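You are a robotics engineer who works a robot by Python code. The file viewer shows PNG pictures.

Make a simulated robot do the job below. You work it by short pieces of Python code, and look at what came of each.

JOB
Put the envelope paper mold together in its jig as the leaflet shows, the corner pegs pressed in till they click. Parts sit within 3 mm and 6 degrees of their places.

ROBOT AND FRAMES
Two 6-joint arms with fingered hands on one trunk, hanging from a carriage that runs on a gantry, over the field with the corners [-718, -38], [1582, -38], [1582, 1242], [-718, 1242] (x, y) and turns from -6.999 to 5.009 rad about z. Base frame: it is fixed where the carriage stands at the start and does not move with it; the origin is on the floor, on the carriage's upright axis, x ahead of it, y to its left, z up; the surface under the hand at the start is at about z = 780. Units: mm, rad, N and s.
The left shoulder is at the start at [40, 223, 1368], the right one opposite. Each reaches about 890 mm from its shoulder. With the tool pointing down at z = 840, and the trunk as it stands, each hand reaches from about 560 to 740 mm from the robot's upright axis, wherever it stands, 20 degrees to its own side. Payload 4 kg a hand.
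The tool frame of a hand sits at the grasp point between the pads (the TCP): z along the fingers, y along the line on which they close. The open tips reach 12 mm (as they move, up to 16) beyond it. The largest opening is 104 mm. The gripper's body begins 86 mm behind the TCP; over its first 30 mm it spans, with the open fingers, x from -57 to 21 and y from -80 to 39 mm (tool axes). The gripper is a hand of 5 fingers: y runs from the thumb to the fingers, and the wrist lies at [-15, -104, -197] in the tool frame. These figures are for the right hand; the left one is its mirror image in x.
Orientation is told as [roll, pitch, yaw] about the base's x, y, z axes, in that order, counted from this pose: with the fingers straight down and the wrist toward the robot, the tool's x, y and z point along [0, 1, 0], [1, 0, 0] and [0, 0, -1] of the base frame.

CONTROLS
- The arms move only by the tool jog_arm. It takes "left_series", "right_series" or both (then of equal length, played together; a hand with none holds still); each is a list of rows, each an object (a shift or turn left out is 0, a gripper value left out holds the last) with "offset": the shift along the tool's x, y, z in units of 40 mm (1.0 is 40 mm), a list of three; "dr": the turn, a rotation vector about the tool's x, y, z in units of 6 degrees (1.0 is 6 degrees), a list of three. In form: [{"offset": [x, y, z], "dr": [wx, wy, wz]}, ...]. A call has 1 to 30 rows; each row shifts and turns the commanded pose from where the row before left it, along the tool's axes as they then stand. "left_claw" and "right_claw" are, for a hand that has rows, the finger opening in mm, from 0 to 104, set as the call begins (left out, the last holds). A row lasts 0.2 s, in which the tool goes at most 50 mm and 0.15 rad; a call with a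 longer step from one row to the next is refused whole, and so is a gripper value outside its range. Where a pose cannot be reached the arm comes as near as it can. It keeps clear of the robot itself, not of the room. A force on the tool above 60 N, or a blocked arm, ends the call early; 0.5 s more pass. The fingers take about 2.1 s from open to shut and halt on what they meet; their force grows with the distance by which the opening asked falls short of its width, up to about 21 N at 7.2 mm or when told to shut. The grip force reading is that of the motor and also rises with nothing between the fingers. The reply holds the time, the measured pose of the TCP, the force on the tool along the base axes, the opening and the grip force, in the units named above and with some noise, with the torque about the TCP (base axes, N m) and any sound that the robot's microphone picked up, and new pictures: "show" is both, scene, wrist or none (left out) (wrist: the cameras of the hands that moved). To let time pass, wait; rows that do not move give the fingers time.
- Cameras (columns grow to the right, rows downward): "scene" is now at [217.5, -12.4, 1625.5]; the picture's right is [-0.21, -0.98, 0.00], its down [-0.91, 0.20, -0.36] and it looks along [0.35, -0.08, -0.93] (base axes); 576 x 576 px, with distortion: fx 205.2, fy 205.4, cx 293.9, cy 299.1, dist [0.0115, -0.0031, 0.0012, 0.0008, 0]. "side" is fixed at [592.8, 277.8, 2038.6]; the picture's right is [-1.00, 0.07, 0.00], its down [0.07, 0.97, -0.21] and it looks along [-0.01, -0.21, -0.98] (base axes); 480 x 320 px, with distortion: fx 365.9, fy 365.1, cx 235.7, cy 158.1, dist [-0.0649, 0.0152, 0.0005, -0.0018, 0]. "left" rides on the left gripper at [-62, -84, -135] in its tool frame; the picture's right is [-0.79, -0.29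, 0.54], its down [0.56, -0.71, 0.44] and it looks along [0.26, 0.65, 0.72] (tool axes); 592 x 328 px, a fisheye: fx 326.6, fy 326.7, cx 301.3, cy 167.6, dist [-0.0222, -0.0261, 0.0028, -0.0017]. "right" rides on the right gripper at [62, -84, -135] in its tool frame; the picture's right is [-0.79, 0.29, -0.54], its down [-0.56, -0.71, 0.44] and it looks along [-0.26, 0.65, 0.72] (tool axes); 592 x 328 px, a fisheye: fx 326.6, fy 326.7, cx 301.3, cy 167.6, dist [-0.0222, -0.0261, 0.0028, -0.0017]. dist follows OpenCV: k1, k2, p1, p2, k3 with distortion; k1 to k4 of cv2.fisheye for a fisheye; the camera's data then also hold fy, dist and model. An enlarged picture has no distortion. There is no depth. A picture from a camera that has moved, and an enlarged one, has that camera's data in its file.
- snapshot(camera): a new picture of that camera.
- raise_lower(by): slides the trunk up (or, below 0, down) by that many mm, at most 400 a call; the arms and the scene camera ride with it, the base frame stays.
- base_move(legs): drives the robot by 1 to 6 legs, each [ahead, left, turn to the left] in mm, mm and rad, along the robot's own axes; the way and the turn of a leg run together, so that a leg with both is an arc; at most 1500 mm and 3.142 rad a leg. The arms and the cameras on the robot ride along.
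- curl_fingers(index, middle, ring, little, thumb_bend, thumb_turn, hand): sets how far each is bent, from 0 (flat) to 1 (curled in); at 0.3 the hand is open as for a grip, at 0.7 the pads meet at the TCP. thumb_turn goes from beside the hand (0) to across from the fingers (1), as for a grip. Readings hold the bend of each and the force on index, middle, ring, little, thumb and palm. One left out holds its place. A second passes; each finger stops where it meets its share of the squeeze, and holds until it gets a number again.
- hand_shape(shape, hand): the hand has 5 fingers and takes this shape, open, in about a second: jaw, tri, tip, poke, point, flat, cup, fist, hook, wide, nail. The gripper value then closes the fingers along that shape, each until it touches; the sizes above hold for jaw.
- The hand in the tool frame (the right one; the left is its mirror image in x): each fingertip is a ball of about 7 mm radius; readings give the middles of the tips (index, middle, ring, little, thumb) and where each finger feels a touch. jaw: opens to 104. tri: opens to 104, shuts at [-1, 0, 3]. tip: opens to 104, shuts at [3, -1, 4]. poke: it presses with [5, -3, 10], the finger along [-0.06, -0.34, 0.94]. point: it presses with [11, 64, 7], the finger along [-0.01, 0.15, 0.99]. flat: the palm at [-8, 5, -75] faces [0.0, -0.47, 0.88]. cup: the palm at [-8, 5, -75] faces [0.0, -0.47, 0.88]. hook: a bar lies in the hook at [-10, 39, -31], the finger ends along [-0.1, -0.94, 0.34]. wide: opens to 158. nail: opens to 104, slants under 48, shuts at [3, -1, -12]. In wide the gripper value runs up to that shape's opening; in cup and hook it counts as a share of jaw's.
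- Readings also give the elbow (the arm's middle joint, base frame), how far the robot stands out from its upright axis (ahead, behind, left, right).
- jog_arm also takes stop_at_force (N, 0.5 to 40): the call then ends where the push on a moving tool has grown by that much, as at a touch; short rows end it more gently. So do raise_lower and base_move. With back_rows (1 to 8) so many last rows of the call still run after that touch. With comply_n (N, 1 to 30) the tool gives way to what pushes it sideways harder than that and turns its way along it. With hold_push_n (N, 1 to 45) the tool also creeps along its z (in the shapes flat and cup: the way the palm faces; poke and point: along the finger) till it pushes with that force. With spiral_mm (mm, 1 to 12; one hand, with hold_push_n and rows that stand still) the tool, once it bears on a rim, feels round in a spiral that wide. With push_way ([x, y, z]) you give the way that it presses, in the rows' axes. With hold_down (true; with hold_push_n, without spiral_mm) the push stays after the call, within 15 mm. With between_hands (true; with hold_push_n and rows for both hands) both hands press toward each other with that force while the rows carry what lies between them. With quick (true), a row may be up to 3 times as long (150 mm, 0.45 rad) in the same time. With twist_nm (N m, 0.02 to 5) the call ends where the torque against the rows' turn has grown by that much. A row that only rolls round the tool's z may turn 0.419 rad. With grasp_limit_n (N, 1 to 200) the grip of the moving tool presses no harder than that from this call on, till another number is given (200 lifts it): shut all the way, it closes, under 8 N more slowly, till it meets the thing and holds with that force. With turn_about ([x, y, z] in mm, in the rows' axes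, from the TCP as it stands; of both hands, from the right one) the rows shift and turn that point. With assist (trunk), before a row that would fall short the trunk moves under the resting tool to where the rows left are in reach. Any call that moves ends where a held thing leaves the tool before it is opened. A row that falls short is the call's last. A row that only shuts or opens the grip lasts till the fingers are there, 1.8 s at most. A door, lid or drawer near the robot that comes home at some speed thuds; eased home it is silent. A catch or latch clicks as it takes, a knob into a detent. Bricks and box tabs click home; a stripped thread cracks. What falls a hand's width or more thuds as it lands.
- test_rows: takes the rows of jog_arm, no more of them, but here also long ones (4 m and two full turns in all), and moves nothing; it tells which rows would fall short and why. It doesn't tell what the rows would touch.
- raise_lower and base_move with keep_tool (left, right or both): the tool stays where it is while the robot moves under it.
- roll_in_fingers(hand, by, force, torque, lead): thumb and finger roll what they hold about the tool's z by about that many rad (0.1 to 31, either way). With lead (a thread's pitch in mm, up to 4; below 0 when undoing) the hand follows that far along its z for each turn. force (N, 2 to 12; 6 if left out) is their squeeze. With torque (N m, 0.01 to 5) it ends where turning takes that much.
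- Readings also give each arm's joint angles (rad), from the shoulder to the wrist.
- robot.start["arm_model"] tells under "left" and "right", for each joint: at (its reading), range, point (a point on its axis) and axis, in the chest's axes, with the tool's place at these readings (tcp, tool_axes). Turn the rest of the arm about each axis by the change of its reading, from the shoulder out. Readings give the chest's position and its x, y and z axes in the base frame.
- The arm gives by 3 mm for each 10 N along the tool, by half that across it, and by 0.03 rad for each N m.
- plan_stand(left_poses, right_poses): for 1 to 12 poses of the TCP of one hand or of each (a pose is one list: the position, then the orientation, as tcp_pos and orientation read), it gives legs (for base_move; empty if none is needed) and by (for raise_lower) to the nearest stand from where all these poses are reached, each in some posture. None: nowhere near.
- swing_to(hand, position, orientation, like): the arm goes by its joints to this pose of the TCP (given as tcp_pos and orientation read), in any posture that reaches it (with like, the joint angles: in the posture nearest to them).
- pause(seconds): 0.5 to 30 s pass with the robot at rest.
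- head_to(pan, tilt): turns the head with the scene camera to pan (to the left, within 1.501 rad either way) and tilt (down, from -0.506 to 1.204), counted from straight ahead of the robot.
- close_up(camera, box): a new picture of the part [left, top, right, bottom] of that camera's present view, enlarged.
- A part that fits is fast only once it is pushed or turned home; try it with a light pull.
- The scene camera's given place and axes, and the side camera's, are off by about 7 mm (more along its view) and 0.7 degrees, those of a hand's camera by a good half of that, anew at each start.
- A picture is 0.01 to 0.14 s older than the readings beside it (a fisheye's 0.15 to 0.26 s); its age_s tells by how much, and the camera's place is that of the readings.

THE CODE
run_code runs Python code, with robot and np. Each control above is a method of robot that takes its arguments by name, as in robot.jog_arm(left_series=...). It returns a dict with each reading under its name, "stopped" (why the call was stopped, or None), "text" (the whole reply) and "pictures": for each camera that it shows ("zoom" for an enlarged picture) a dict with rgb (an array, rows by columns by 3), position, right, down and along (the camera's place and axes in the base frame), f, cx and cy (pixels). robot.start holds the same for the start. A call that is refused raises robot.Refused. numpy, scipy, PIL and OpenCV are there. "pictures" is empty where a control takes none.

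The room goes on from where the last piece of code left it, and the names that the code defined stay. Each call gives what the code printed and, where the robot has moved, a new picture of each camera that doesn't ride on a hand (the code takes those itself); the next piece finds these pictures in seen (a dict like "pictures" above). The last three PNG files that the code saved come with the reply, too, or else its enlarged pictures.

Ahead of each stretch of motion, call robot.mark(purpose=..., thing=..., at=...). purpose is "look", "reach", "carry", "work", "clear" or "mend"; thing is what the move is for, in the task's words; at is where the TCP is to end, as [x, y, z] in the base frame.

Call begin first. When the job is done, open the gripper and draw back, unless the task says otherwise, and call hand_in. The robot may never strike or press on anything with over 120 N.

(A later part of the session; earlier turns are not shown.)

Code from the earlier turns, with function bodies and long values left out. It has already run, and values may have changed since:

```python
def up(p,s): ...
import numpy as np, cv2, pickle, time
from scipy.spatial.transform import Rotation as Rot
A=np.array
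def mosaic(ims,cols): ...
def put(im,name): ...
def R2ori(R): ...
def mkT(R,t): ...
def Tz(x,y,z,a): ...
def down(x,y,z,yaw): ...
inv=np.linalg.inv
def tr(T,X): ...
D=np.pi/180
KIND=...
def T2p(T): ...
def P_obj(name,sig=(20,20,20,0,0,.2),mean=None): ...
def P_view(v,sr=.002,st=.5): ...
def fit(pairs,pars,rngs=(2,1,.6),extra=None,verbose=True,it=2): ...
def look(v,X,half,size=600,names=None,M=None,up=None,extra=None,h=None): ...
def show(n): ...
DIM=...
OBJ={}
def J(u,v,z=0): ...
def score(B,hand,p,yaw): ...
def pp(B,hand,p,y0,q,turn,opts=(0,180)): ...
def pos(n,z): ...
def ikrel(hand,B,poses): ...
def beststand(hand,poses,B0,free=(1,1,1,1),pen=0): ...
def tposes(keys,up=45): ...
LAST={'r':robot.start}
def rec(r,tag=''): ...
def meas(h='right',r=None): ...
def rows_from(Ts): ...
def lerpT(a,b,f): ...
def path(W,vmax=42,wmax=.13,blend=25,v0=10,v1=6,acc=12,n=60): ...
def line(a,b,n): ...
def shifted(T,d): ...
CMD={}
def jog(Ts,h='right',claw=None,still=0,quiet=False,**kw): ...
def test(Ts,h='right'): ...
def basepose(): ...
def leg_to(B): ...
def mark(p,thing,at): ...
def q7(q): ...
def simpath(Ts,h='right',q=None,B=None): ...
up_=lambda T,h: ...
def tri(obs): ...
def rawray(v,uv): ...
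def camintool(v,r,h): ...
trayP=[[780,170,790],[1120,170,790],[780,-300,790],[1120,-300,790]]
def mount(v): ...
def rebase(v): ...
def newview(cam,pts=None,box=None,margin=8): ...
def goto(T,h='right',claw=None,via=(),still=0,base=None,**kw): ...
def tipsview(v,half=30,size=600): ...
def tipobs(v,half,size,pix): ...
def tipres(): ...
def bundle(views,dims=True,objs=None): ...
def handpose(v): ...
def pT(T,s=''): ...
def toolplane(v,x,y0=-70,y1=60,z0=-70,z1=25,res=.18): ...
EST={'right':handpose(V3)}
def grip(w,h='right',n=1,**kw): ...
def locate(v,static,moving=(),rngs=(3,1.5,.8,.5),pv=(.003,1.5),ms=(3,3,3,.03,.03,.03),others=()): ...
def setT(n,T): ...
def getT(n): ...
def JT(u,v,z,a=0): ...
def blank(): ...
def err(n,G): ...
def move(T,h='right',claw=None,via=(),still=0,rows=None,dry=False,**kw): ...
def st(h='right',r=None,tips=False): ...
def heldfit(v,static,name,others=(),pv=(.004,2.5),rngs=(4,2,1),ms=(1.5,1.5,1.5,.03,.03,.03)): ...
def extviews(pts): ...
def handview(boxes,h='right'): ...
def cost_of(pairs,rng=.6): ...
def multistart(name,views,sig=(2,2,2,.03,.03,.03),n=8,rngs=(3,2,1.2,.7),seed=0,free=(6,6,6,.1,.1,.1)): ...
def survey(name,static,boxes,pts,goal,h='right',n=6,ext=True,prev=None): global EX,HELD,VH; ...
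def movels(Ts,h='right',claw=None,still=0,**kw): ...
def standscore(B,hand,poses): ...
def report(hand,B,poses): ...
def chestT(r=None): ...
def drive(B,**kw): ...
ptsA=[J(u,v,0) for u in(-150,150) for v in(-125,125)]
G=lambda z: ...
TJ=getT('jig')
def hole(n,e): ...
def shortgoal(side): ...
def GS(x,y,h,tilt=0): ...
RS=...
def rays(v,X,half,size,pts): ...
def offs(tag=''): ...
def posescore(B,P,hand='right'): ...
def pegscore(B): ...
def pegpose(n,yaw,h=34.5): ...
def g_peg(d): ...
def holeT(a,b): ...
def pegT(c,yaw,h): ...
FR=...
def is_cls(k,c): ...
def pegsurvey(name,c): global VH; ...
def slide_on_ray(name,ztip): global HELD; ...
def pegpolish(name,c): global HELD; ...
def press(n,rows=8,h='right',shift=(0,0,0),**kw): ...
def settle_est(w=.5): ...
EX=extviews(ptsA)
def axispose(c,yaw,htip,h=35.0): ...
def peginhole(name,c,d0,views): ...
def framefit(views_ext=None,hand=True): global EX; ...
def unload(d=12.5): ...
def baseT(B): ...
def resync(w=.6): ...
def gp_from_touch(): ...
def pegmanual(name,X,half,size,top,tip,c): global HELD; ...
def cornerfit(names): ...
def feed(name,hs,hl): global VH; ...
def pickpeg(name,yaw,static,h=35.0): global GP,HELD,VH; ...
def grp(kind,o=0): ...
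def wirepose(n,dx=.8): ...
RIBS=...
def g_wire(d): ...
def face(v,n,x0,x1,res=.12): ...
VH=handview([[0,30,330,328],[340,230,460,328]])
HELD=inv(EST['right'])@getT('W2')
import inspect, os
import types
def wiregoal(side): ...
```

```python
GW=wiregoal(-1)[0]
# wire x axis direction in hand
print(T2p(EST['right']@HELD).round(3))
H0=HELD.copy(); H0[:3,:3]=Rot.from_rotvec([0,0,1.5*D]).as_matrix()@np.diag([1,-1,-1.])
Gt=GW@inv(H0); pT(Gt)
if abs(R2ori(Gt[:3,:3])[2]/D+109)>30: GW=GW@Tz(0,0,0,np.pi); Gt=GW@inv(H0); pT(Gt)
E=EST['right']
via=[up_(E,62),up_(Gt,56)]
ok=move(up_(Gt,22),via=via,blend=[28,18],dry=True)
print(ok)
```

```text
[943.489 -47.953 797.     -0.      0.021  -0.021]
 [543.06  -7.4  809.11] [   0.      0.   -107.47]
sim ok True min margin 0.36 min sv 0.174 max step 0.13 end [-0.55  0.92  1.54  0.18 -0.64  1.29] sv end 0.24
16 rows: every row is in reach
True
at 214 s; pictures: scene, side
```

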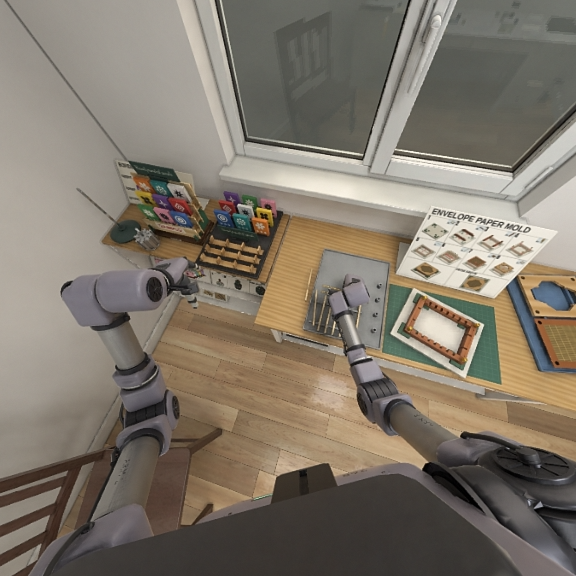

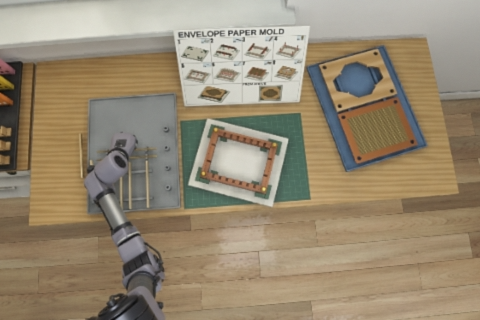

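```python
mark('carry','first wire',Gt)
r=move(up_(Gt,25),via=via,blend=[28,18],still=3,v0=6)
RSW=[[0,10,592,328]]
setT('W2',EST['right']@HELD)
e=survey('W2',FR,RSW,ptsA,GW,n=8); offs('W2 hover')
ends=[tr(getT('W2'),[s*105.6,0,0]) for s in(-1,1)]
put(mosaic([look(VH,ends[0],30,400,['W2','S1','S2']),look(VH,ends[1],30,400,['W2','S1','S2']),look(EX[0][0],ends[0],30,400,['W2','S1','S2']),look(EX[0][0],ends[1],30,400,['W2','S1','S2']),look(EX[1][0],ends[0],30,400,['W2','S1','S2']),look(EX[1][0],ends[1],30,400,['W2','S1','S2'])],2),'a.png')
put(up(VH.raw,2) if False else cv2.resize(VH.raw['rgb'],None,fx=1.6,fy=1.6),'b.png')
```

```text
t=218.2 right [543.3  -5.5 836.1] [  -0.29   -0.46 -107.37] F [-0.6, 0.5, -0.6] Tq [-0.03, -0.02, -0.01] w 0.0 g 21.3 ff [10.3, 8.5, 0.0, 0.0, 19.1, 0.0] stop: None
   > right_mean force: [-0.15, 0.08, -0.06]
   > right_touch: [[6.0, 1.8, 4.0], [-10.3, 1.3, 2.4], -, -, [0.6, -3.0, 2.5]]
   starts [130, 129, 127, 121, 120, 118, 104, 82]
fit n=1652 med=0.48 sigma, 0.079 mm, inl 0.93
   matches [('right', 'jig', 69), ('right', 'plate', 52), ('right', 'L1', 79), ('right', 'L2', 71), ('right', 'S1', 91), ('right', 'S2', 30), ('right', 'W2', 76), ('scene', 'jig', 38), ('scene', 'plate', 19), ('scene', 'L1', 154), ('scene', 'L2', 74), ('scene', 'S1', 124), ('scene', 'S2', 24), ('scene', 'W2', 57), ('side', 'jig', 159), ('side', 'plate', 75), ('side', 'L1', 88), ('side', 'L2', 84), ('side', 'S1', 97), ('side', 'S2', 127), ('side', 'W2', 64)] d [-0.001  0.    -0.    -0.445 -0.707 -0.204]
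    W2 [541.23  -5.08 831.92] [ -1.39   4.47 -20.5 ] sd [0.079 0.084 0.13  0.03  0.002 0.002]
   hand vis [543.96  -5.86 836.28] [  -0.3    -0.43 -107.39]
   hand read [543.3  -5.5 836.1] [  -0.29   -0.46 -107.37]
   error of W2 xyz [-1.22  1.5  27.03] rx ry rz [-1.39  4.47 -1.53]
   held [-2.81  0.04  4.38] [-0.83 -4.22  3.1 ]
   W2 hover cmd [541.47  -6.36 833.06] read-cmd [1.83 0.86 3.04] est-cmd [2.49 0.5  3.22]
at 218 s; pictures: scene, side, a.png, b.png
```

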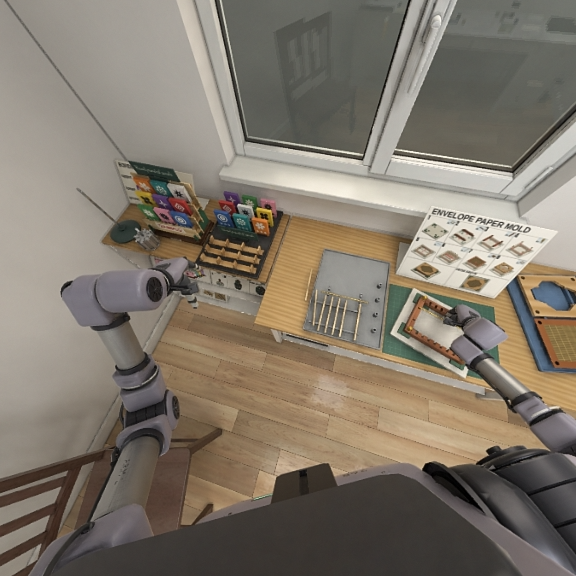

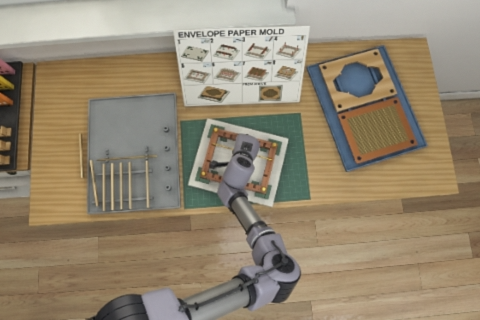

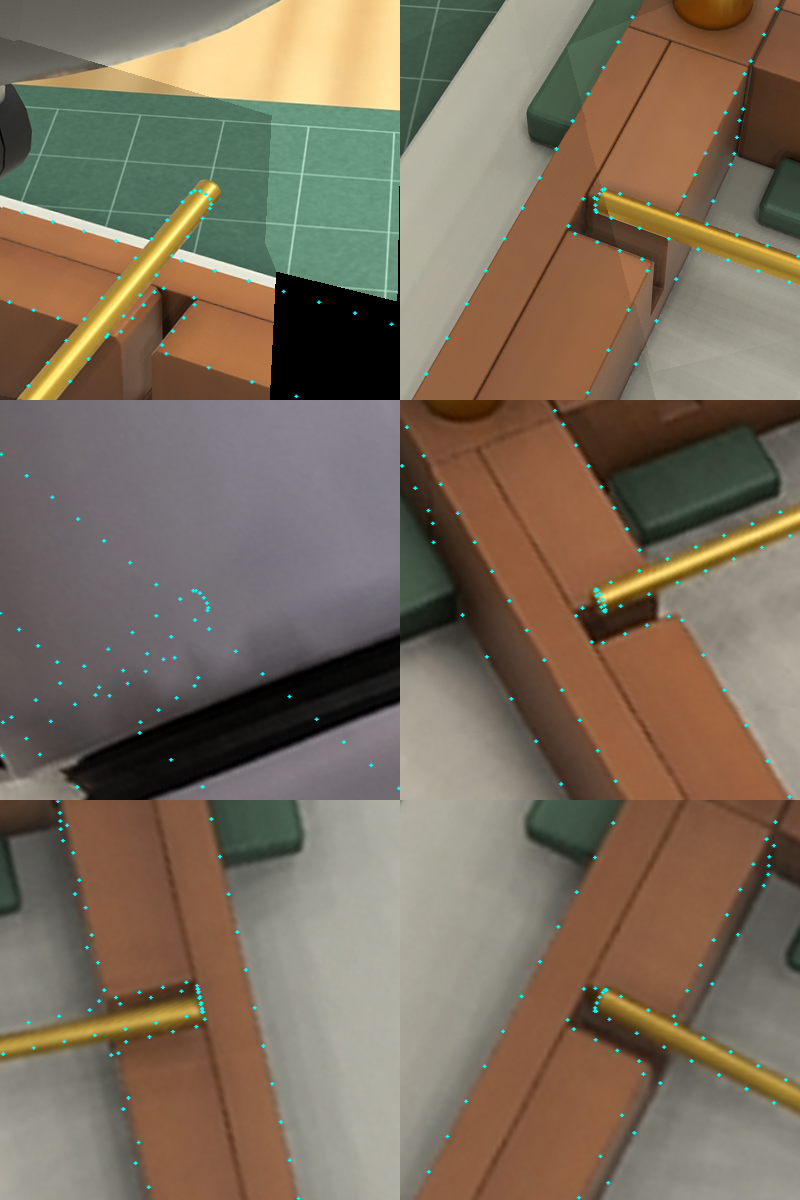

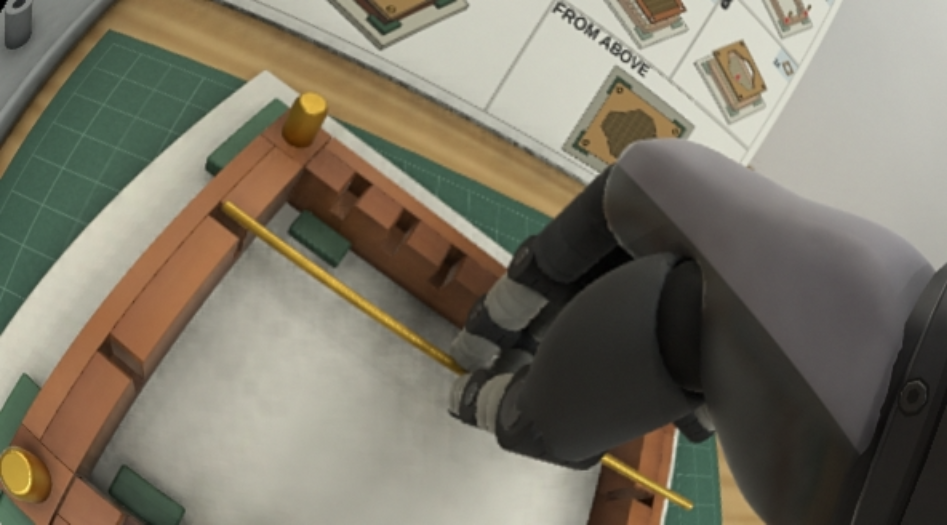

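```python
def pick(v,X,half,size,p):
    look(v,X,half,size); return look.ray(*p)
def isect(rs):
    M=np.zeros((3,3)); b=np.zeros(3)
    for c,d in rs:
        P=np.eye(3)-np.outer(d,d); M+=P; b+=P@c
    X=np.linalg.solve(M,b); return X,[float(np.linalg.norm(np.cross(X-c,d)).round(2)) for c,d in rs]
e0,r0=isect([pick(VH,ends[0],30,400,(209,188)),pick(EX[1][0],ends[0],30,400,(203,209))])
e1,r1=isect([pick(VH,ends[1],30,400,(201,199)),pick(EX[0][0],ends[1],30,400,(198,201)),pick(EX[1][0],ends[1],30,400,(201,200))])
print(tr(inv(TJ),e0),r0,tr(inv(TJ),e1),r1,np.linalg.norm(e1-e0)); print([tr(inv(TJ),x).round(2) for x in ends])
def wire_from(e0,e1):
    x=(e1-e0)/np.linalg.norm(e1-e0); y=np.cross([0,0,1],x); y/=np.linalg.norm(y); return mkT(np.c_[x,y,np.cross(x,y)],(e0+e1)/2)
setT('W2',wire_from(e0,e1)); show('W2')
M=locate(VH,FR,['W2'],rngs=(.8,.6,.4),others=EX,ms=(3,3,3,1e-4,.03,.03)); err('W2',GW)
ends=[tr(getT('W2'),[s*105.6,0,0]) for s in(-1,1)];print([tr(inv(TJ),x).round(2) for x in ends])
def wview(n):
    ends=[tr(getT(n),[s*105.6,0,0]) for s in(-1,1)]
    put(mosaic([look(v,ends[i],20,360,[n]) for i in(0,1) for v in(VH,EX[0][0],EX[1][0])],3),'a.png')
wview('W2')
```

```text
[-106.466  -23.028   47.821] [0.27, 0.27] [103.986 -31.075  28.129] [0.17, 0.13, 0.19] 211.52431980100437
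[array([-106.54,  -24.85,   45.11]), array([103.93, -30.73,  28.65])]
W2    [541.54  -4.4  833.01] [  0.     5.34 -21.15]
fit n=1657 med=0.48 sigma, 0.077 mm, inl 0.93
   matches [('right', 'jig', 69), ('right', 'plate', 52), ('right', 'L1', 79), ('right', 'L2', 71), ('right', 'S1', 91), ('right', 'S2', 30), ('right', 'W2', 77), ('scene', 'jig', 38), ('scene', 'plate', 19), ('scene', 'L1', 154), ('scene', 'L2', 74), ('scene', 'S1', 124), ('scene', 'S2', 24), ('scene', 'W2', 58), ('side', 'jig', 158), ('side', 'plate', 75), ('side', 'L1', 88), ('side', 'L2', 84), ('side', 'S1', 97), ('side', 'S2', 127), ('side', 'W2', 68)] d [-0.001  0.    -0.    -0.449 -0.696 -0.208]
    W2 [541.87  -4.64 832.88] [ -0.     5.58 -21.27] sd [0.08  0.076 0.107 0.    0.002 0.001]
   hand vis [543.96  -5.85 836.28] [  -0.3    -0.43 -107.39]
   hand read [543.3  -5.5 836.1] [  -0.29   -0.46 -107.37]
   error of W2 xyz [-0.77  2.12 27.99] rx ry rz [-0.    5.58 -2.29]
[array([-105.87,  -22.93,   48.11]), array([104.16, -31.4 ,  27.58])]
at 218 s; pictures: a.png
```

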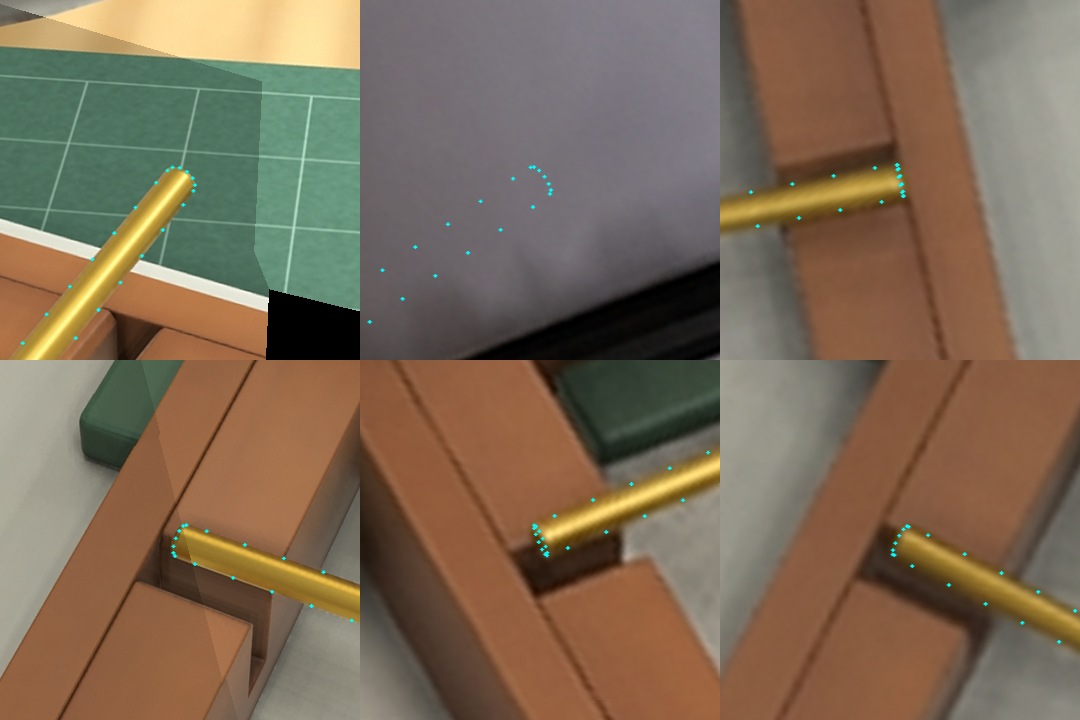

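```python
HELD=inv(EST['right'])@getT('W2')
def wp(G,zlow,pitch,dy=0,dx=0):
    # wire pose: lower end's centre at TJ height zlow, pitch deg (+ = +x end down)
    T=G@mkT(Rot.from_rotvec([0,pitch*D,0]).as_matrix(),[dx,dy,0]); T[2,3]=TJ[2,3]+zlow+105.6*abs(np.sin(pitch*D)); return T
def handfor(Tobj):
    # keep the tool's y axis level: the wire may roll freely about its own axis
    Th=Tobj@inv(HELD); y=Th[:3,1]; ax=Tobj[:3,0]
    best=min(np.linspace(-.15,.15,301),key=lambda a:abs((Rot.from_rotvec(ax*a).as_matrix()@y)[2]))
    return Tobj@mkT(Rot.from_rotvec([best,0,0]).as_matrix(),[0,0,0])@inv(HELD)
print(T2p(GW)[5]/D)
a=handfor(wp(GW,29.5,4.2)); b=handfor(wp(GW,19.5,3.2)); pT(EST['right']);pT(a);pT(b)
settle_est(.7)
r=move(b,via=[a],blend=2,vmax=5,v0=3,v1=2,acc=3,wmax=.02,still=3)
e=survey('W2',FR,RSW,ptsA,GW,n=8); offs('W2 dip')
def wends(n): print('   ends',[tr(inv(TJ),tr(getT(n),[s*105.6,0,0])).round(2) for s in(-1,1)])
wends('W2'); wview('W2')
```

```text
-18.974413495963706
 [543.96  -5.86 836.28] [  -0.3    -0.43 -107.39]
 [543.95  -8.04 835.72] [   1.11   -0.01 -105.15]
 [543.9   -8.02 823.92] [   2.11   -0.02 -105.15]
t=220.1 right [545.6  -7.8 824.3] [   2.18    0.17 -105.25] F [-1.1, -0.1, -0.1] Tq [-0.01, -0.03, 0.02] w 0.0 g 20.3 ff [10.4, 8.4, 0.0, 0.0, 19.0, 0.1] stop: None
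   > right_mean force: [0.33, -0.44, -0.23]
   > right_touch: [[6.2, 2.4, 3.7], [-10.3, -0.1, 2.9], -, -, [0.1, -3.3, 2.9]]
   starts [147, 147, 147, 146, 146, 145, 145, 77]
fit n=1644 med=0.48 sigma, 0.080 mm, inl 0.93
   matches [('right', 'jig', 71), ('right', 'plate', 53), ('right', 'L1', 75), ('right', 'L2', 66), ('right', 'S1', 93), ('right', 'S2', 28), ('right', 'W2', 72), ('scene', 'jig', 37), ('scene', 'plate', 18), ('scene', 'L1', 155), ('scene', 'L2', 69), ('scene', 'S1', 126), ('scene', 'S2', 24), ('scene', 'W2', 58), ('side', 'jig', 152), ('side', 'plate', 75), ('side', 'L1', 88), ('side', 'L2', 85), ('side', 'S1', 103), ('side', 'S2', 125), ('side', 'W2', 71)] d [ 0.002 -0.    -0.     1.527  0.263 -0.041]
    W2 [542.06  -6.78 821.52] [ -0.74   3.15 -18.92] sd [0.088 0.075 0.111 0.03  0.002 0.001]
   hand vis [544.36  -7.96 825.06] [   2.22    0.09 -105.18]
   hand read [545.6  -7.8 824.3] [   2.18    0.17 -105.25]
   error of W2 xyz [ 0.11  0.16 16.63] rx ry rz [-0.74  3.15  0.06]
   held [-2.66 -0.54  3.44] [-0.81 -5.39  3.72]
   W2 dip cmd [542.16  -8.37 821.67] read-cmd [3.44 0.57 2.63] est-cmd [2.2  0.41 3.39]
   ends [array([-105.42,  -29.17,   32.28]), array([105.46, -29.09,  20.68])]
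at 220 s; pictures: scene, side, a.png
```

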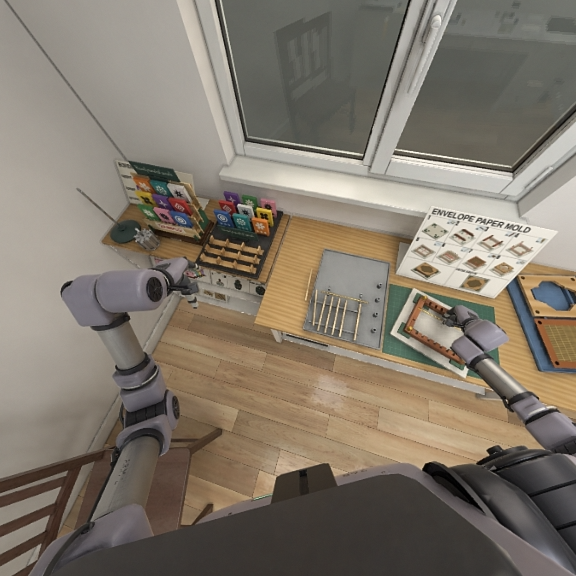

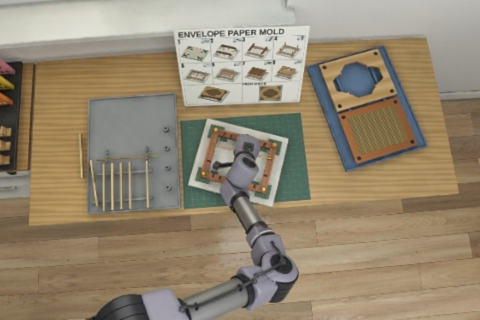

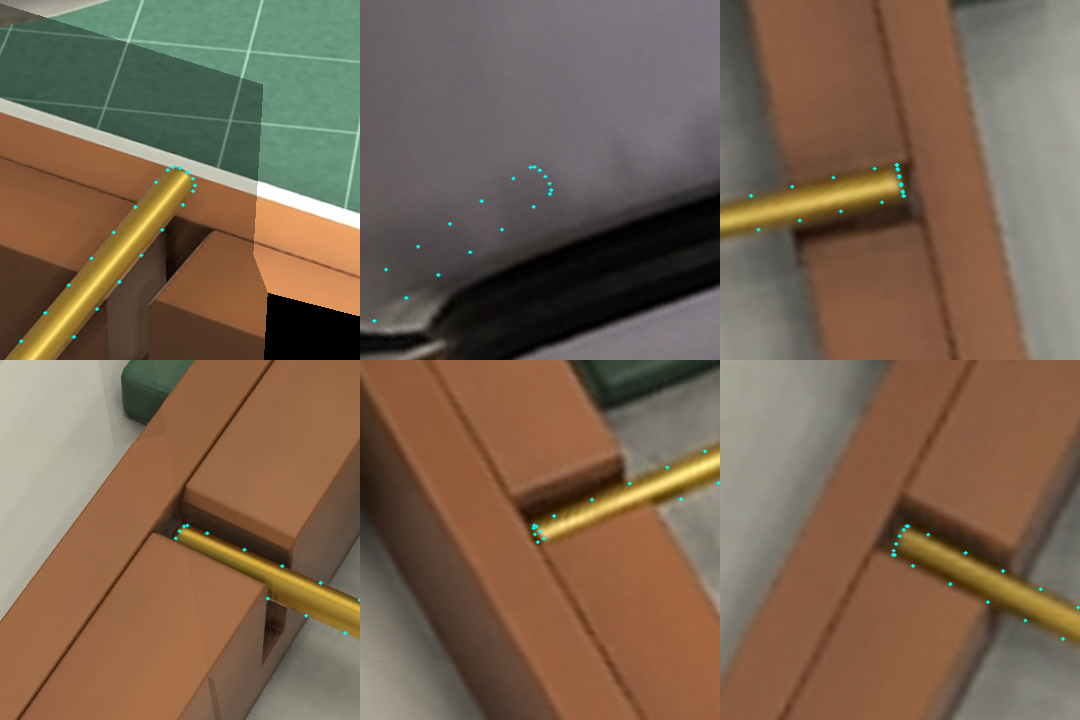

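```python
a=handfor(wp(GW,17,1.6)); b=handfor(wp(GW,9.9,0.3)); pT(a);pT(b)
r=move(b,via=[a],blend=2,vmax=5,v0=3,v1=2,acc=3,wmax=.02,still=3)
e=survey('W2',FR,RSW,ptsA,GW,n=8); offs('W2 down'); wends('W2'); wview('W2')
```

```text
[544.11  -8.05 818.59] [   3.77   -0.01 -105.22]
 [544.03  -8.03 809.15] [   5.07    0.02 -105.22]
t=221.8 right [542.4  -8.1 810. ] [   4.87    0.17 -105.6 ] F [-0.5, -1.2, -0.7] Tq [0.0, 0.03, 0.03] w 0.0 g 21.0 ff [11.0, 8.8, 0.1, 0.0, 19.5, 0.1] stop: None
   > right_mean force: [-0.26, -0.4, -0.08]
   > right_touch: [[6.4, 1.4, 3.7], [-10.2, -0.6, 2.2], -, -, [0.7, -3.0, 4.0]]
   starts [120, 119, 119, 119, 116, 115, 105, 62]
fit n=1551 med=0.49 sigma, 0.079 mm, inl 0.94
   matches [('right', 'jig', 64), ('right', 'plate', 49), ('right', 'L1', 71), ('right', 'L2', 67), ('right', 'S1', 91), ('right', 'S2', 31), ('right', 'W2', 56), ('scene', 'jig', 34), ('scene', 'plate', 18), ('scene', 'L1', 143), ('scene', 'L2', 72), ('scene', 'S1', 129), ('scene', 'S2', 15), ('scene', 'W2', 42), ('side', 'jig', 140), ('side', 'plate', 75), ('side', 'L1', 84), ('side', 'L2', 90), ('side', 'S1', 104), ('side', 'S2', 127), ('side', 'W2', 49)] d [-0.    -0.    -0.001 -0.756  0.955  0.137]
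    W2 [541.48  -6.18 805.75] [ -0.46   0.73 -19.02] sd [0.457 0.206 0.232 0.03  0.003 0.002]
   hand vis [542.72  -7.31 809.06] [   4.84    0.2  -105.56]
   hand read [542.4  -8.1 810. ] [   4.87    0.17 -105.6 ]
   error of W2 xyz [-0.64  0.54  0.86] rx ry rz [-0.46  0.73 -0.04]
   held [-1.78 -0.74  3.18] [-0.79 -5.58  3.43]
   W2 down cmd [541.83  -8.44 805.76] read-cmd [0.57 0.34 4.24] est-cmd [0.89 1.13 3.3 ]
   ends [array([-106.31,  -28.63,   12.06]), array([104.87, -28.86,   9.36])]
at 222 s; pictures: scene, side, a.png
```

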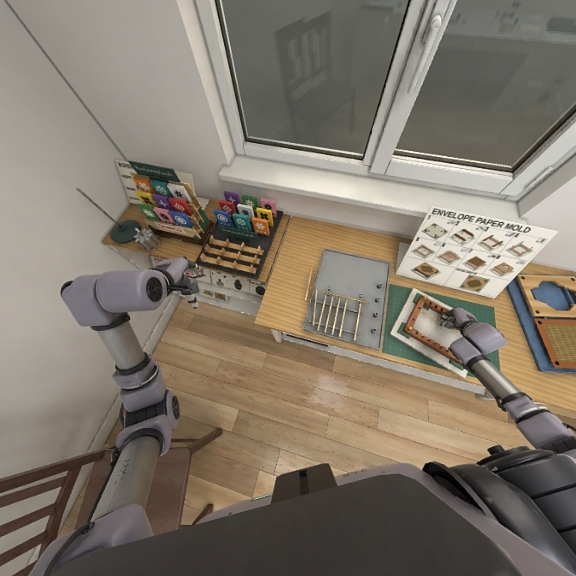

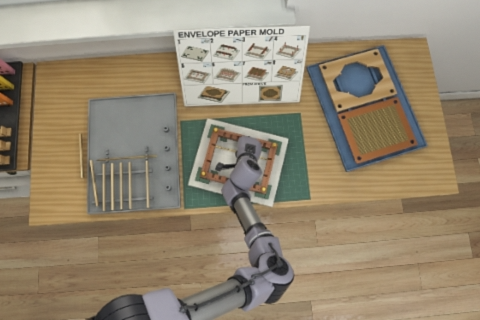

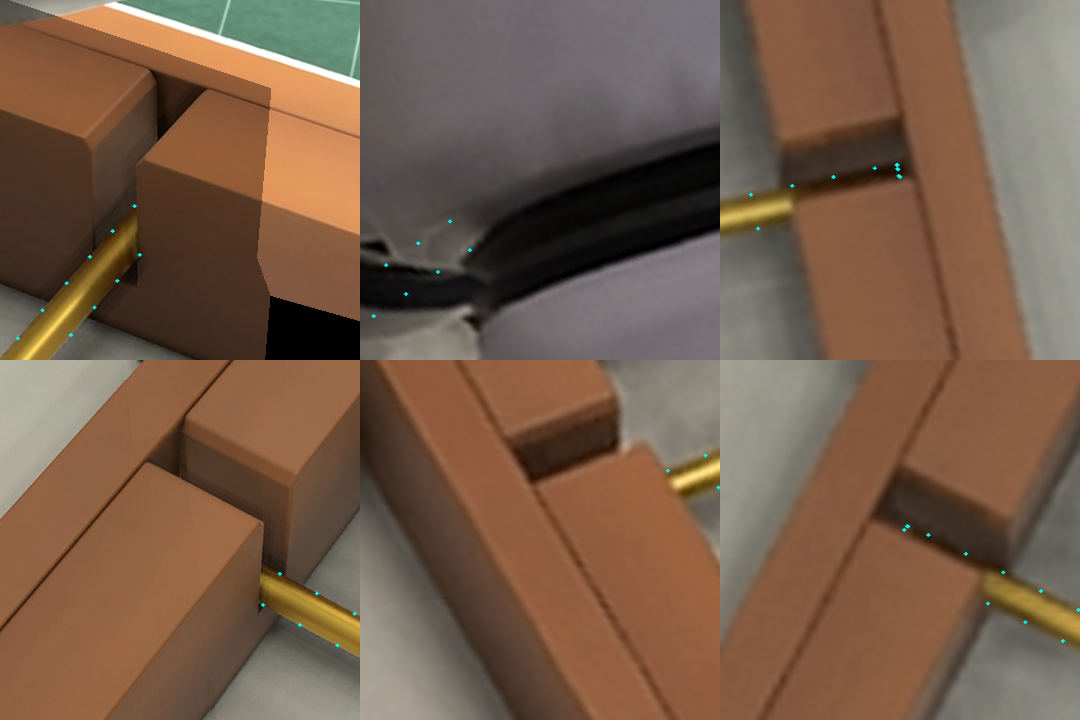

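```python
print(trayP, RIBS)
def traycheck(names,ref=('h1','h2','h3','h4'),pts=None):
    global TX
    pts=A([[790,-60,790],[1120,-130,790],[790,170,790],[1120,170,790]]) if pts is None else pts
    TX=extviews(np.r_[pts,ptsA]); old={n:OBJ[n][1].copy() for n in names}
    for w,pw in TX: fit([(w,k) for k in FR+list(ref)],P_view(w,*pw),rngs=(3,2,1),verbose=False)
    pars=sum([P_view(w,*pw) for w,pw in TX],[])+sum([P_obj(n,(2,2,.05,0,0,.02)) for n in names],[])
    M=fit([(w,n) for w,_ in TX for n in FR+list(ref)+list(names)],pars,rngs=(2,1.2,.7,.5))
    for n in names: print(n,OBJ[n][1][:3].round(2),(OBJ[n][1][5]/D).round(2),'moved',(OBJ[n][1]-old[n])[[0,1]].round(2),((OBJ[n][1]-old[n])[5]/D).round(2),[len(m['idx']) for m in M if m['name']==n])
traycheck(['W1']+RIBS)
put(mosaic([look(TX[0][0],[980,30,795],170,700,['W1']+RIBS),look(TX[1][0],[980,30,795],170,700,['W1']+RIBS)],2),'a.png')
```

```text
[[780, 170, 790], [1120, 170, 790], [780, -300, 790], [1120, -300, 790]] ['R1', 'R2', 'R3', 'R4', 'R5', 'R6', 'R7']
fit n=2744 med=0.36 sigma, 0.088 mm, inl 0.91
W1 [942.47 -19.02 797.21] -0.13 moved [-0.35  0.21] -0.08 [93, 101]
R1 [870.72  78.54 795.65] -0.01 moved [0.03 0.  ] -0.02 [86, 86]
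R2 [930.83  78.4  795.58] -0.0 moved [ 0.11 -0.07] 0.03 [70, 87]
R3 [960.79  78.36 795.58] -0.01 moved [ 0.1  -0.09] 0.01 [80, 86]
R4 [990.77  78.36 795.58] -0.01 moved [ 0.07 -0.08] 0.02 [89, 87]
R5 [1020.8    78.31  795.52] 0.01 moved [ 0.08 -0.1 ] 0.03 [89, 87]
R6 [1054.8    61.3   795.49] 8.2 moved [0.07 0.05] 0.01 [88, 84]
R7 [1107.76  -43.73  778.97] 3.58 moved [0.15 0.01] 0.01 [89, 87]
at 222 s; pictures: a.png
```

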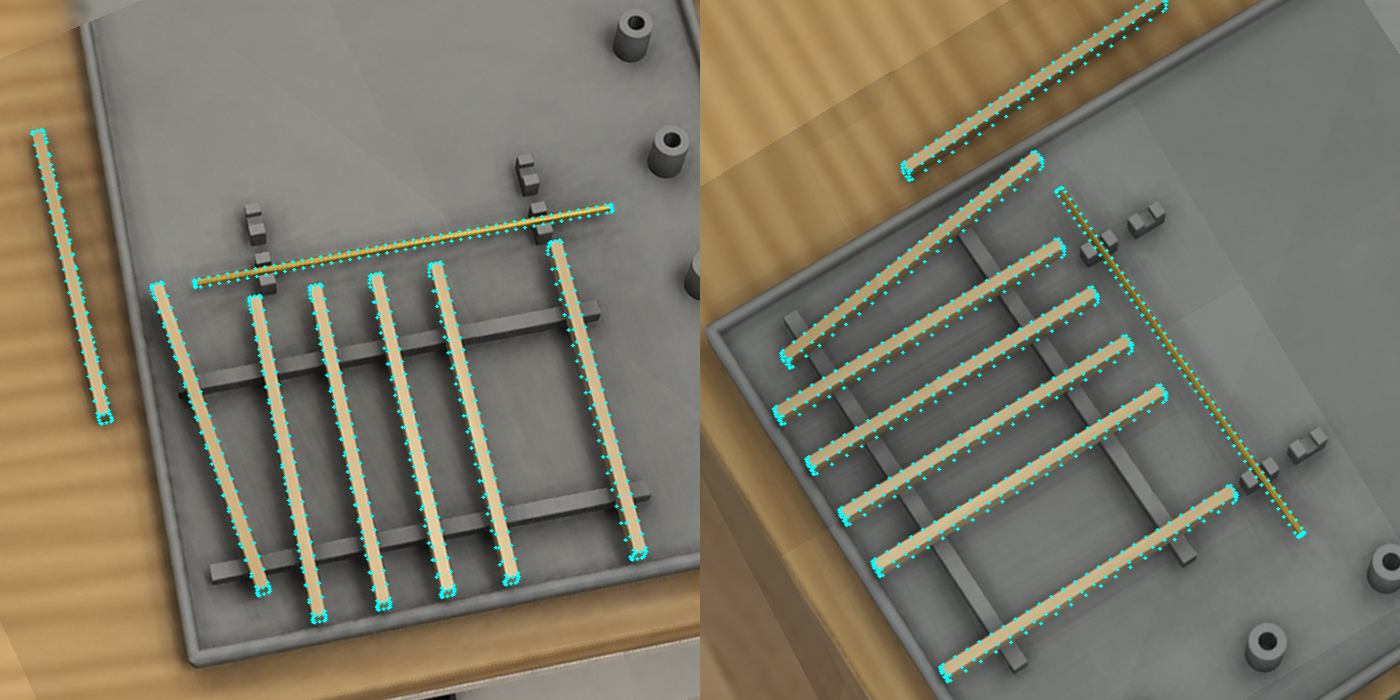

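```python
Gp=down(945.3,-19.3,800.8,-90*D)
E=EST['right']
mark('clear','first wire',up_(E,45))
grip(13)
mark('reach','second wire',Gp)
EST['right'][:3,3]=.5*(EST['right'][:3,3]+CMD['right'][:3,3])
E=EST['right']
via=[up_(E,55),up_(Gp,62)]
assert move(up_(Gp,20),via=via,blend=[22,30],dry=True)
r=move(up_(Gp,20),via=via,blend=[22,30],still=3,v0=6)
VH=handview([[0,10,592,328]])
TS=['R1','R2','R3','R4','R5','R6','W1','h1','h2','h3','h4']
M=locate(VH,TS,rngs=(4,2,1,.6),pv=(.004,2.5)); EST['right']=handpose(VH); offs('W1 hover'); st(tips=True)
put(cv2.resize(VH.raw['rgb'],None,fx=1.6,fy=1.6),'b.png'); put(look(VH,[945,-19,797],60,700,TS),'a.png')
```

```text
t=223.7 right [543.2  -5.6 809.2] [   5.04    0.   -105.54] F [1.5, 6.4, 3.9] Tq [-0.24, 0.13, -0.1] w 13.6 g 0.0 ff [0.1, 7.9, 0.0, 0.0, 0.1, 0.1] stop: None
   > right_mean force: [0.58, 1.6, 1.1]
   > right_touch: [-, [-11.2, 40.3, -13.9], -, -, -]
   tips [[6.4, 14.1, 4.4], [-10.5, 12.5, 3.1], [-25.9, -7.2, -56.1], [-42.1, -9.5, -61.7], [0.2, -15.1, 2.4]] chest [965.1, 566.9, 1368.0]
sim ok True min margin 0.33 min sv 0.153 max step 0.15 end [ 0.09 -0.06  1.47 -0.39 -1.    0.58] sv end 0.40
16 rows: every row is in reach
t=227.7 right [945.3 -21.4 820. ] [  0.29   0.06 -89.9 ] F [0.0, -0.9, -0.1] Tq [-0.01, 0.01, -0.01] w 14.0 g 0.1 ff [0.0, 0.0, 0.0, 0.0, 0.1, 0.1] stop: None
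   > right_mean force: [0.14, 0.14, -0.17]
fit n=438 med=0.86 sigma, 0.070 mm, inl 0.98
   matches [('right', 'R1', 12), ('right', 'R2', 33), ('right', 'R3', 67), ('right', 'R4', 68), ('right', 'R5', 68), ('right', 'R6', 68), ('right', 'W1', 75), ('right', 'h3', 42), ('right', 'h4', 5)] d [ 0.001  0.001 -0.001 -1.207  0.08   1.065]
   hand vis [945.86 -21.83 818.67] [  0.23   0.01 -89.86]
   hand read [945.3 -21.4 820. ] [  0.29   0.06 -89.9 ]
   W1 hover cmd [944.85 -19.87 819.15] read-cmd [ 0.45 -1.53  0.85] est-cmd [ 1.01 -1.96 -0.48]
t=227.7 right [945.3 -21.4 820. ] [  0.29   0.06 -89.9 ] F [0.0, -0.9, -0.1] Tq [-0.01, 0.01, -0.01] w 14.0 g 0.1 ff [0.0, 0.0, 0.0, 0.0, 0.1, 0.1] stop: None
   > right_mean force: [0.14, 0.14, -0.17]
   tips [[6.4, 14.1, 4.4], [-9.9, 13.4, 3.4], [-25.9, -7.2, -56.1], [-42.1, -9.5, -61.7], [0.2, -15.1, 2.4]] chest [964.3, 566.0, 1369.1]
at 228 s; pictures: scene, side, b.png, a.png
```

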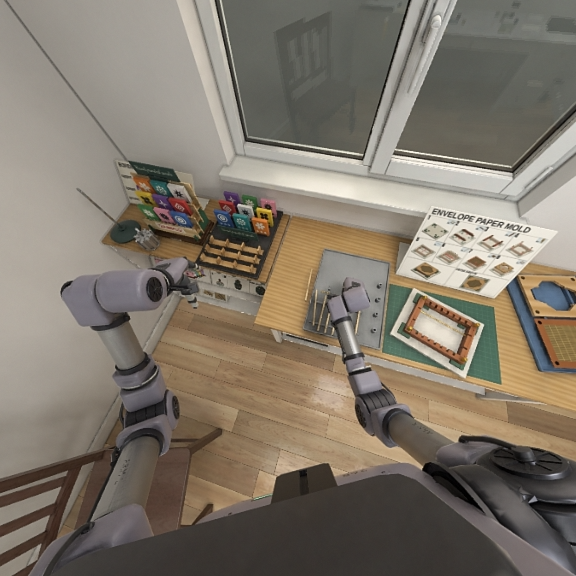

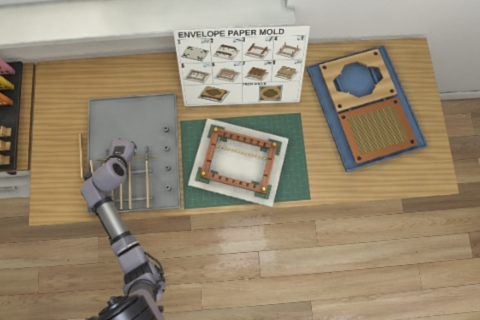

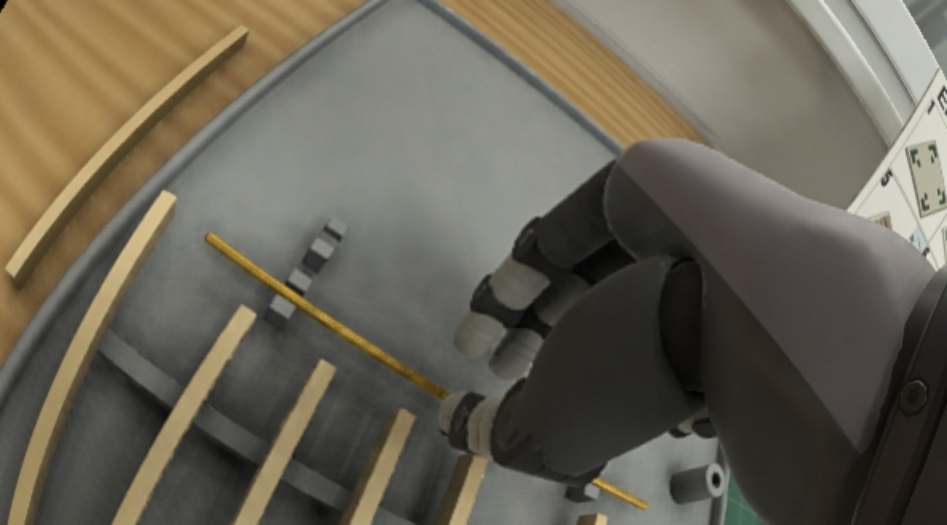

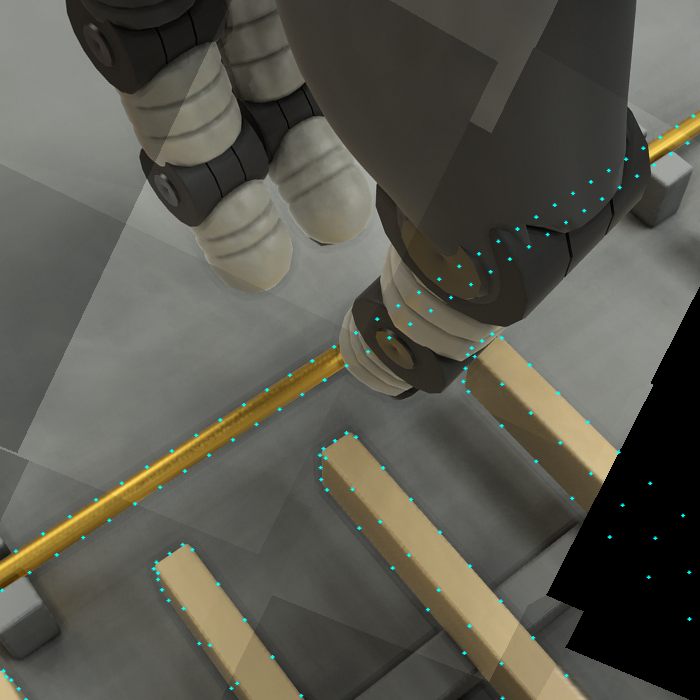

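```python
put(mosaic([toolplane(VH,6.4,-50,70,-60,20,.15),toolplane(VH,0,-70,50,-60,20,.15)],1),'a.png')
VH0=VH
framefit(hand=False)
multistart('W2',[w for w,_ in EX],n=5,sig=(.5,.5,.5,0,.005,.005),free=(2,2,2,1e-4,.03,.03)); err('W2',GW); wends('W2')
put(mosaic([look(w,J(0,0,10),150,700,['W2']) for w,_ in EX],2),'b.png')
```

```text
fit n=1403 med=0.33 sigma, 0.080 mm, inl 0.95
   corner 1 1 upper [104.07  78.97  25.37] lower-upper (base) [-0.63  0.27]
   corner 1 -1 upper [104.42 -79.03  25.36] lower-upper (base) [-0.57 -0.77]
   corner -1 1 upper [-104.69   78.86   25.14] lower-upper (base) [-0.08 -0.47]
   corner -1 -1 upper [-104.34  -79.14   25.34] lower-upper (base) [ 0.3 -0.6]
   starts [136, 103, 92, 55, 53]
   error of W2 xyz [-1.98 -0.25 -0.2 ] rx ry rz [-0.46 -0.1   0.06]
   ends [array([-107.66,  -29.62,    9.46]), array([103.54, -29.46,   9.84])]
at 228 s; pictures: a.png, b.png
```

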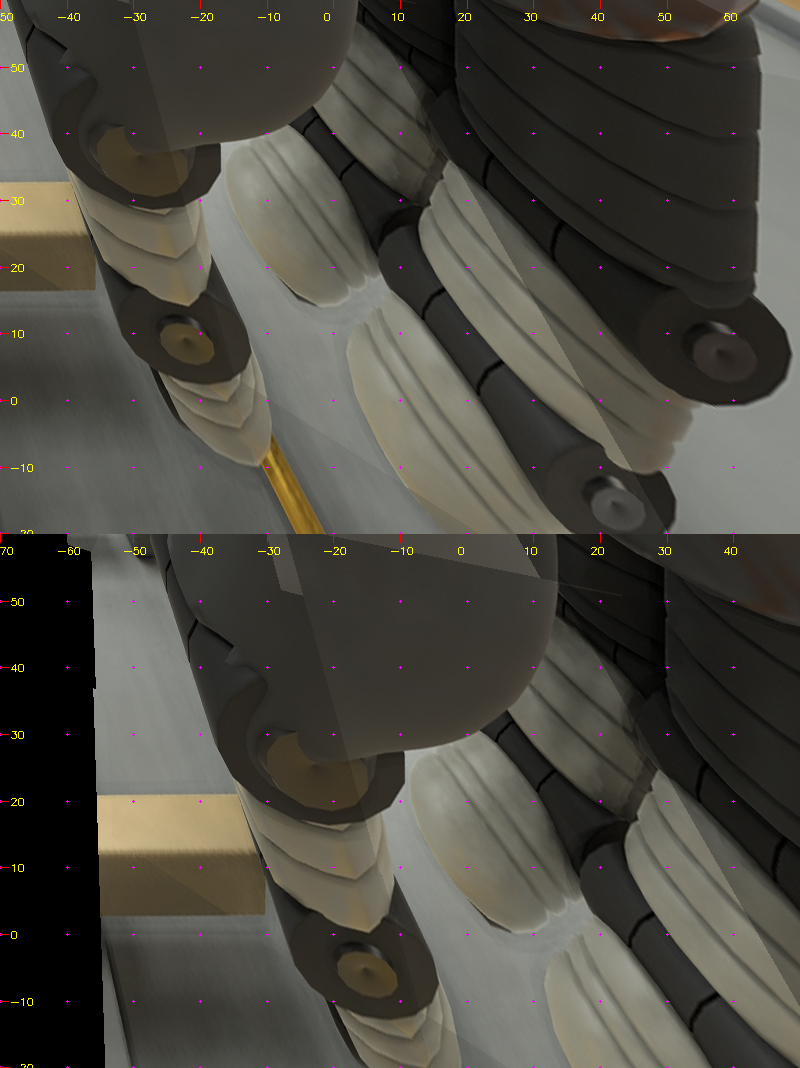

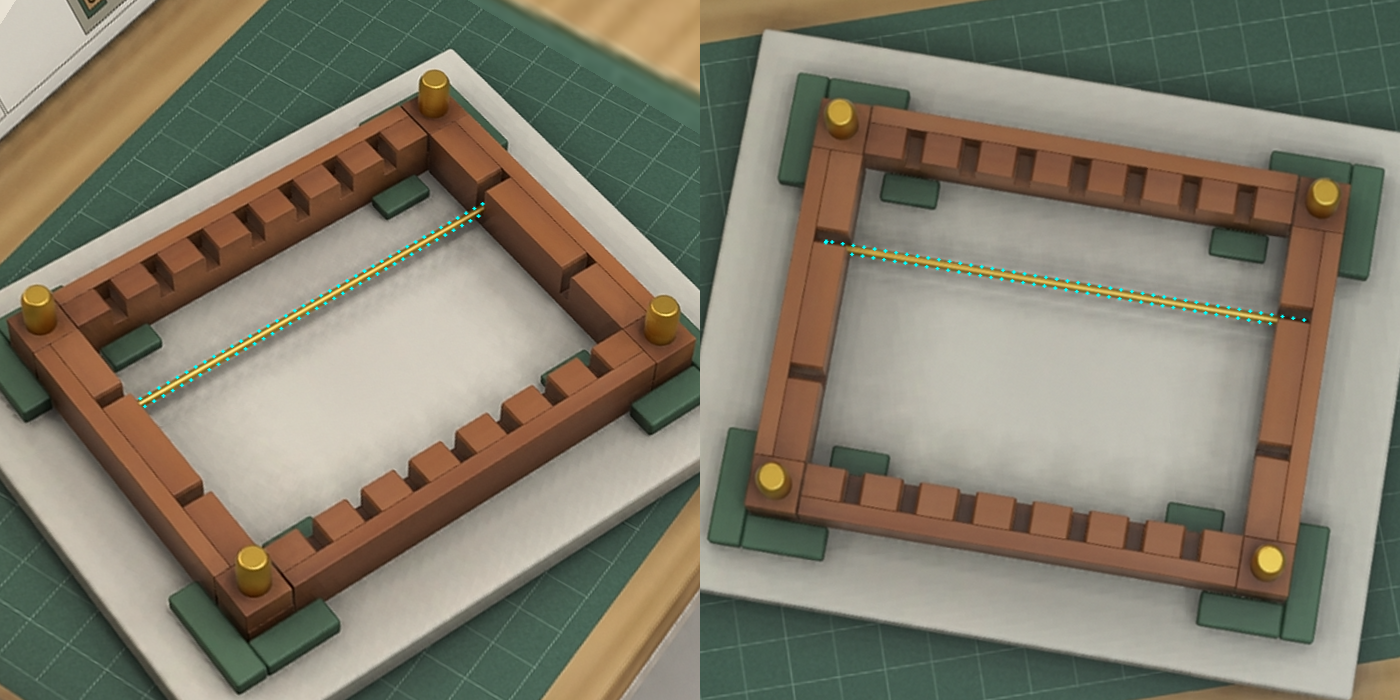

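```python
VH=VH0
Gp=down(945.4,-19.7,800.5,-90*D)
settle_est(.8)
r=move(Gp,via=[up_(Gp,11)],blend=3,vmax=7,v0=4,v1=2,acc=4,still=3)
v=handview([[0,10,592,328]]); v.d[:]=VH.d; VH=v
M=locate(VH,TS,rngs=(3,2,1,.6),pv=(.004,2.5)); EST['right']=handpose(VH); offs('W1 down')
print(tr(inv(EST['right']),OBJ['W1'][1][:3]))
put(look(VH,[945,-19,797],50,600,TS),'a.png')
```

```text
t=229.4 right [946.1 -18.9 802.1] [ -0.17   0.11 -90.01] F [-0.1, -0.7, -0.1] Tq [-0.01, -0.03, 0.02] w 14.0 g 0.1 ff [0.1, 0.0, 0.1, 0.0, 0.0, 0.1] stop: None
   > right_mean force: [0.22, -0.1, 0.01]
fit n=373 med=0.94 sigma, 0.069 mm, inl 0.97
   matches [('right', 'R1', 13), ('right', 'R2', 20), ('right', 'R3', 60), ('right', 'R4', 65), ('right', 'R5', 66), ('right', 'R6', 65), ('right', 'W1', 77), ('right', 'h3', 7)] d [ 0.003 -0.002 -0.    -0.033  1.165  0.604]
   hand vis [945.81 -18.72 801.08] [ -0.06   0.07 -89.86]
   hand read [946.1 -18.9 802.1] [ -0.17   0.11 -90.01]
   W1 down cmd [944.59 -18.13 800.88] read-cmd [ 1.51 -0.77  1.22] est-cmd [ 1.22 -0.59  0.2 ]
[-3.342  0.295  3.876]
at 229 s; pictures: scene, side, a.png
```

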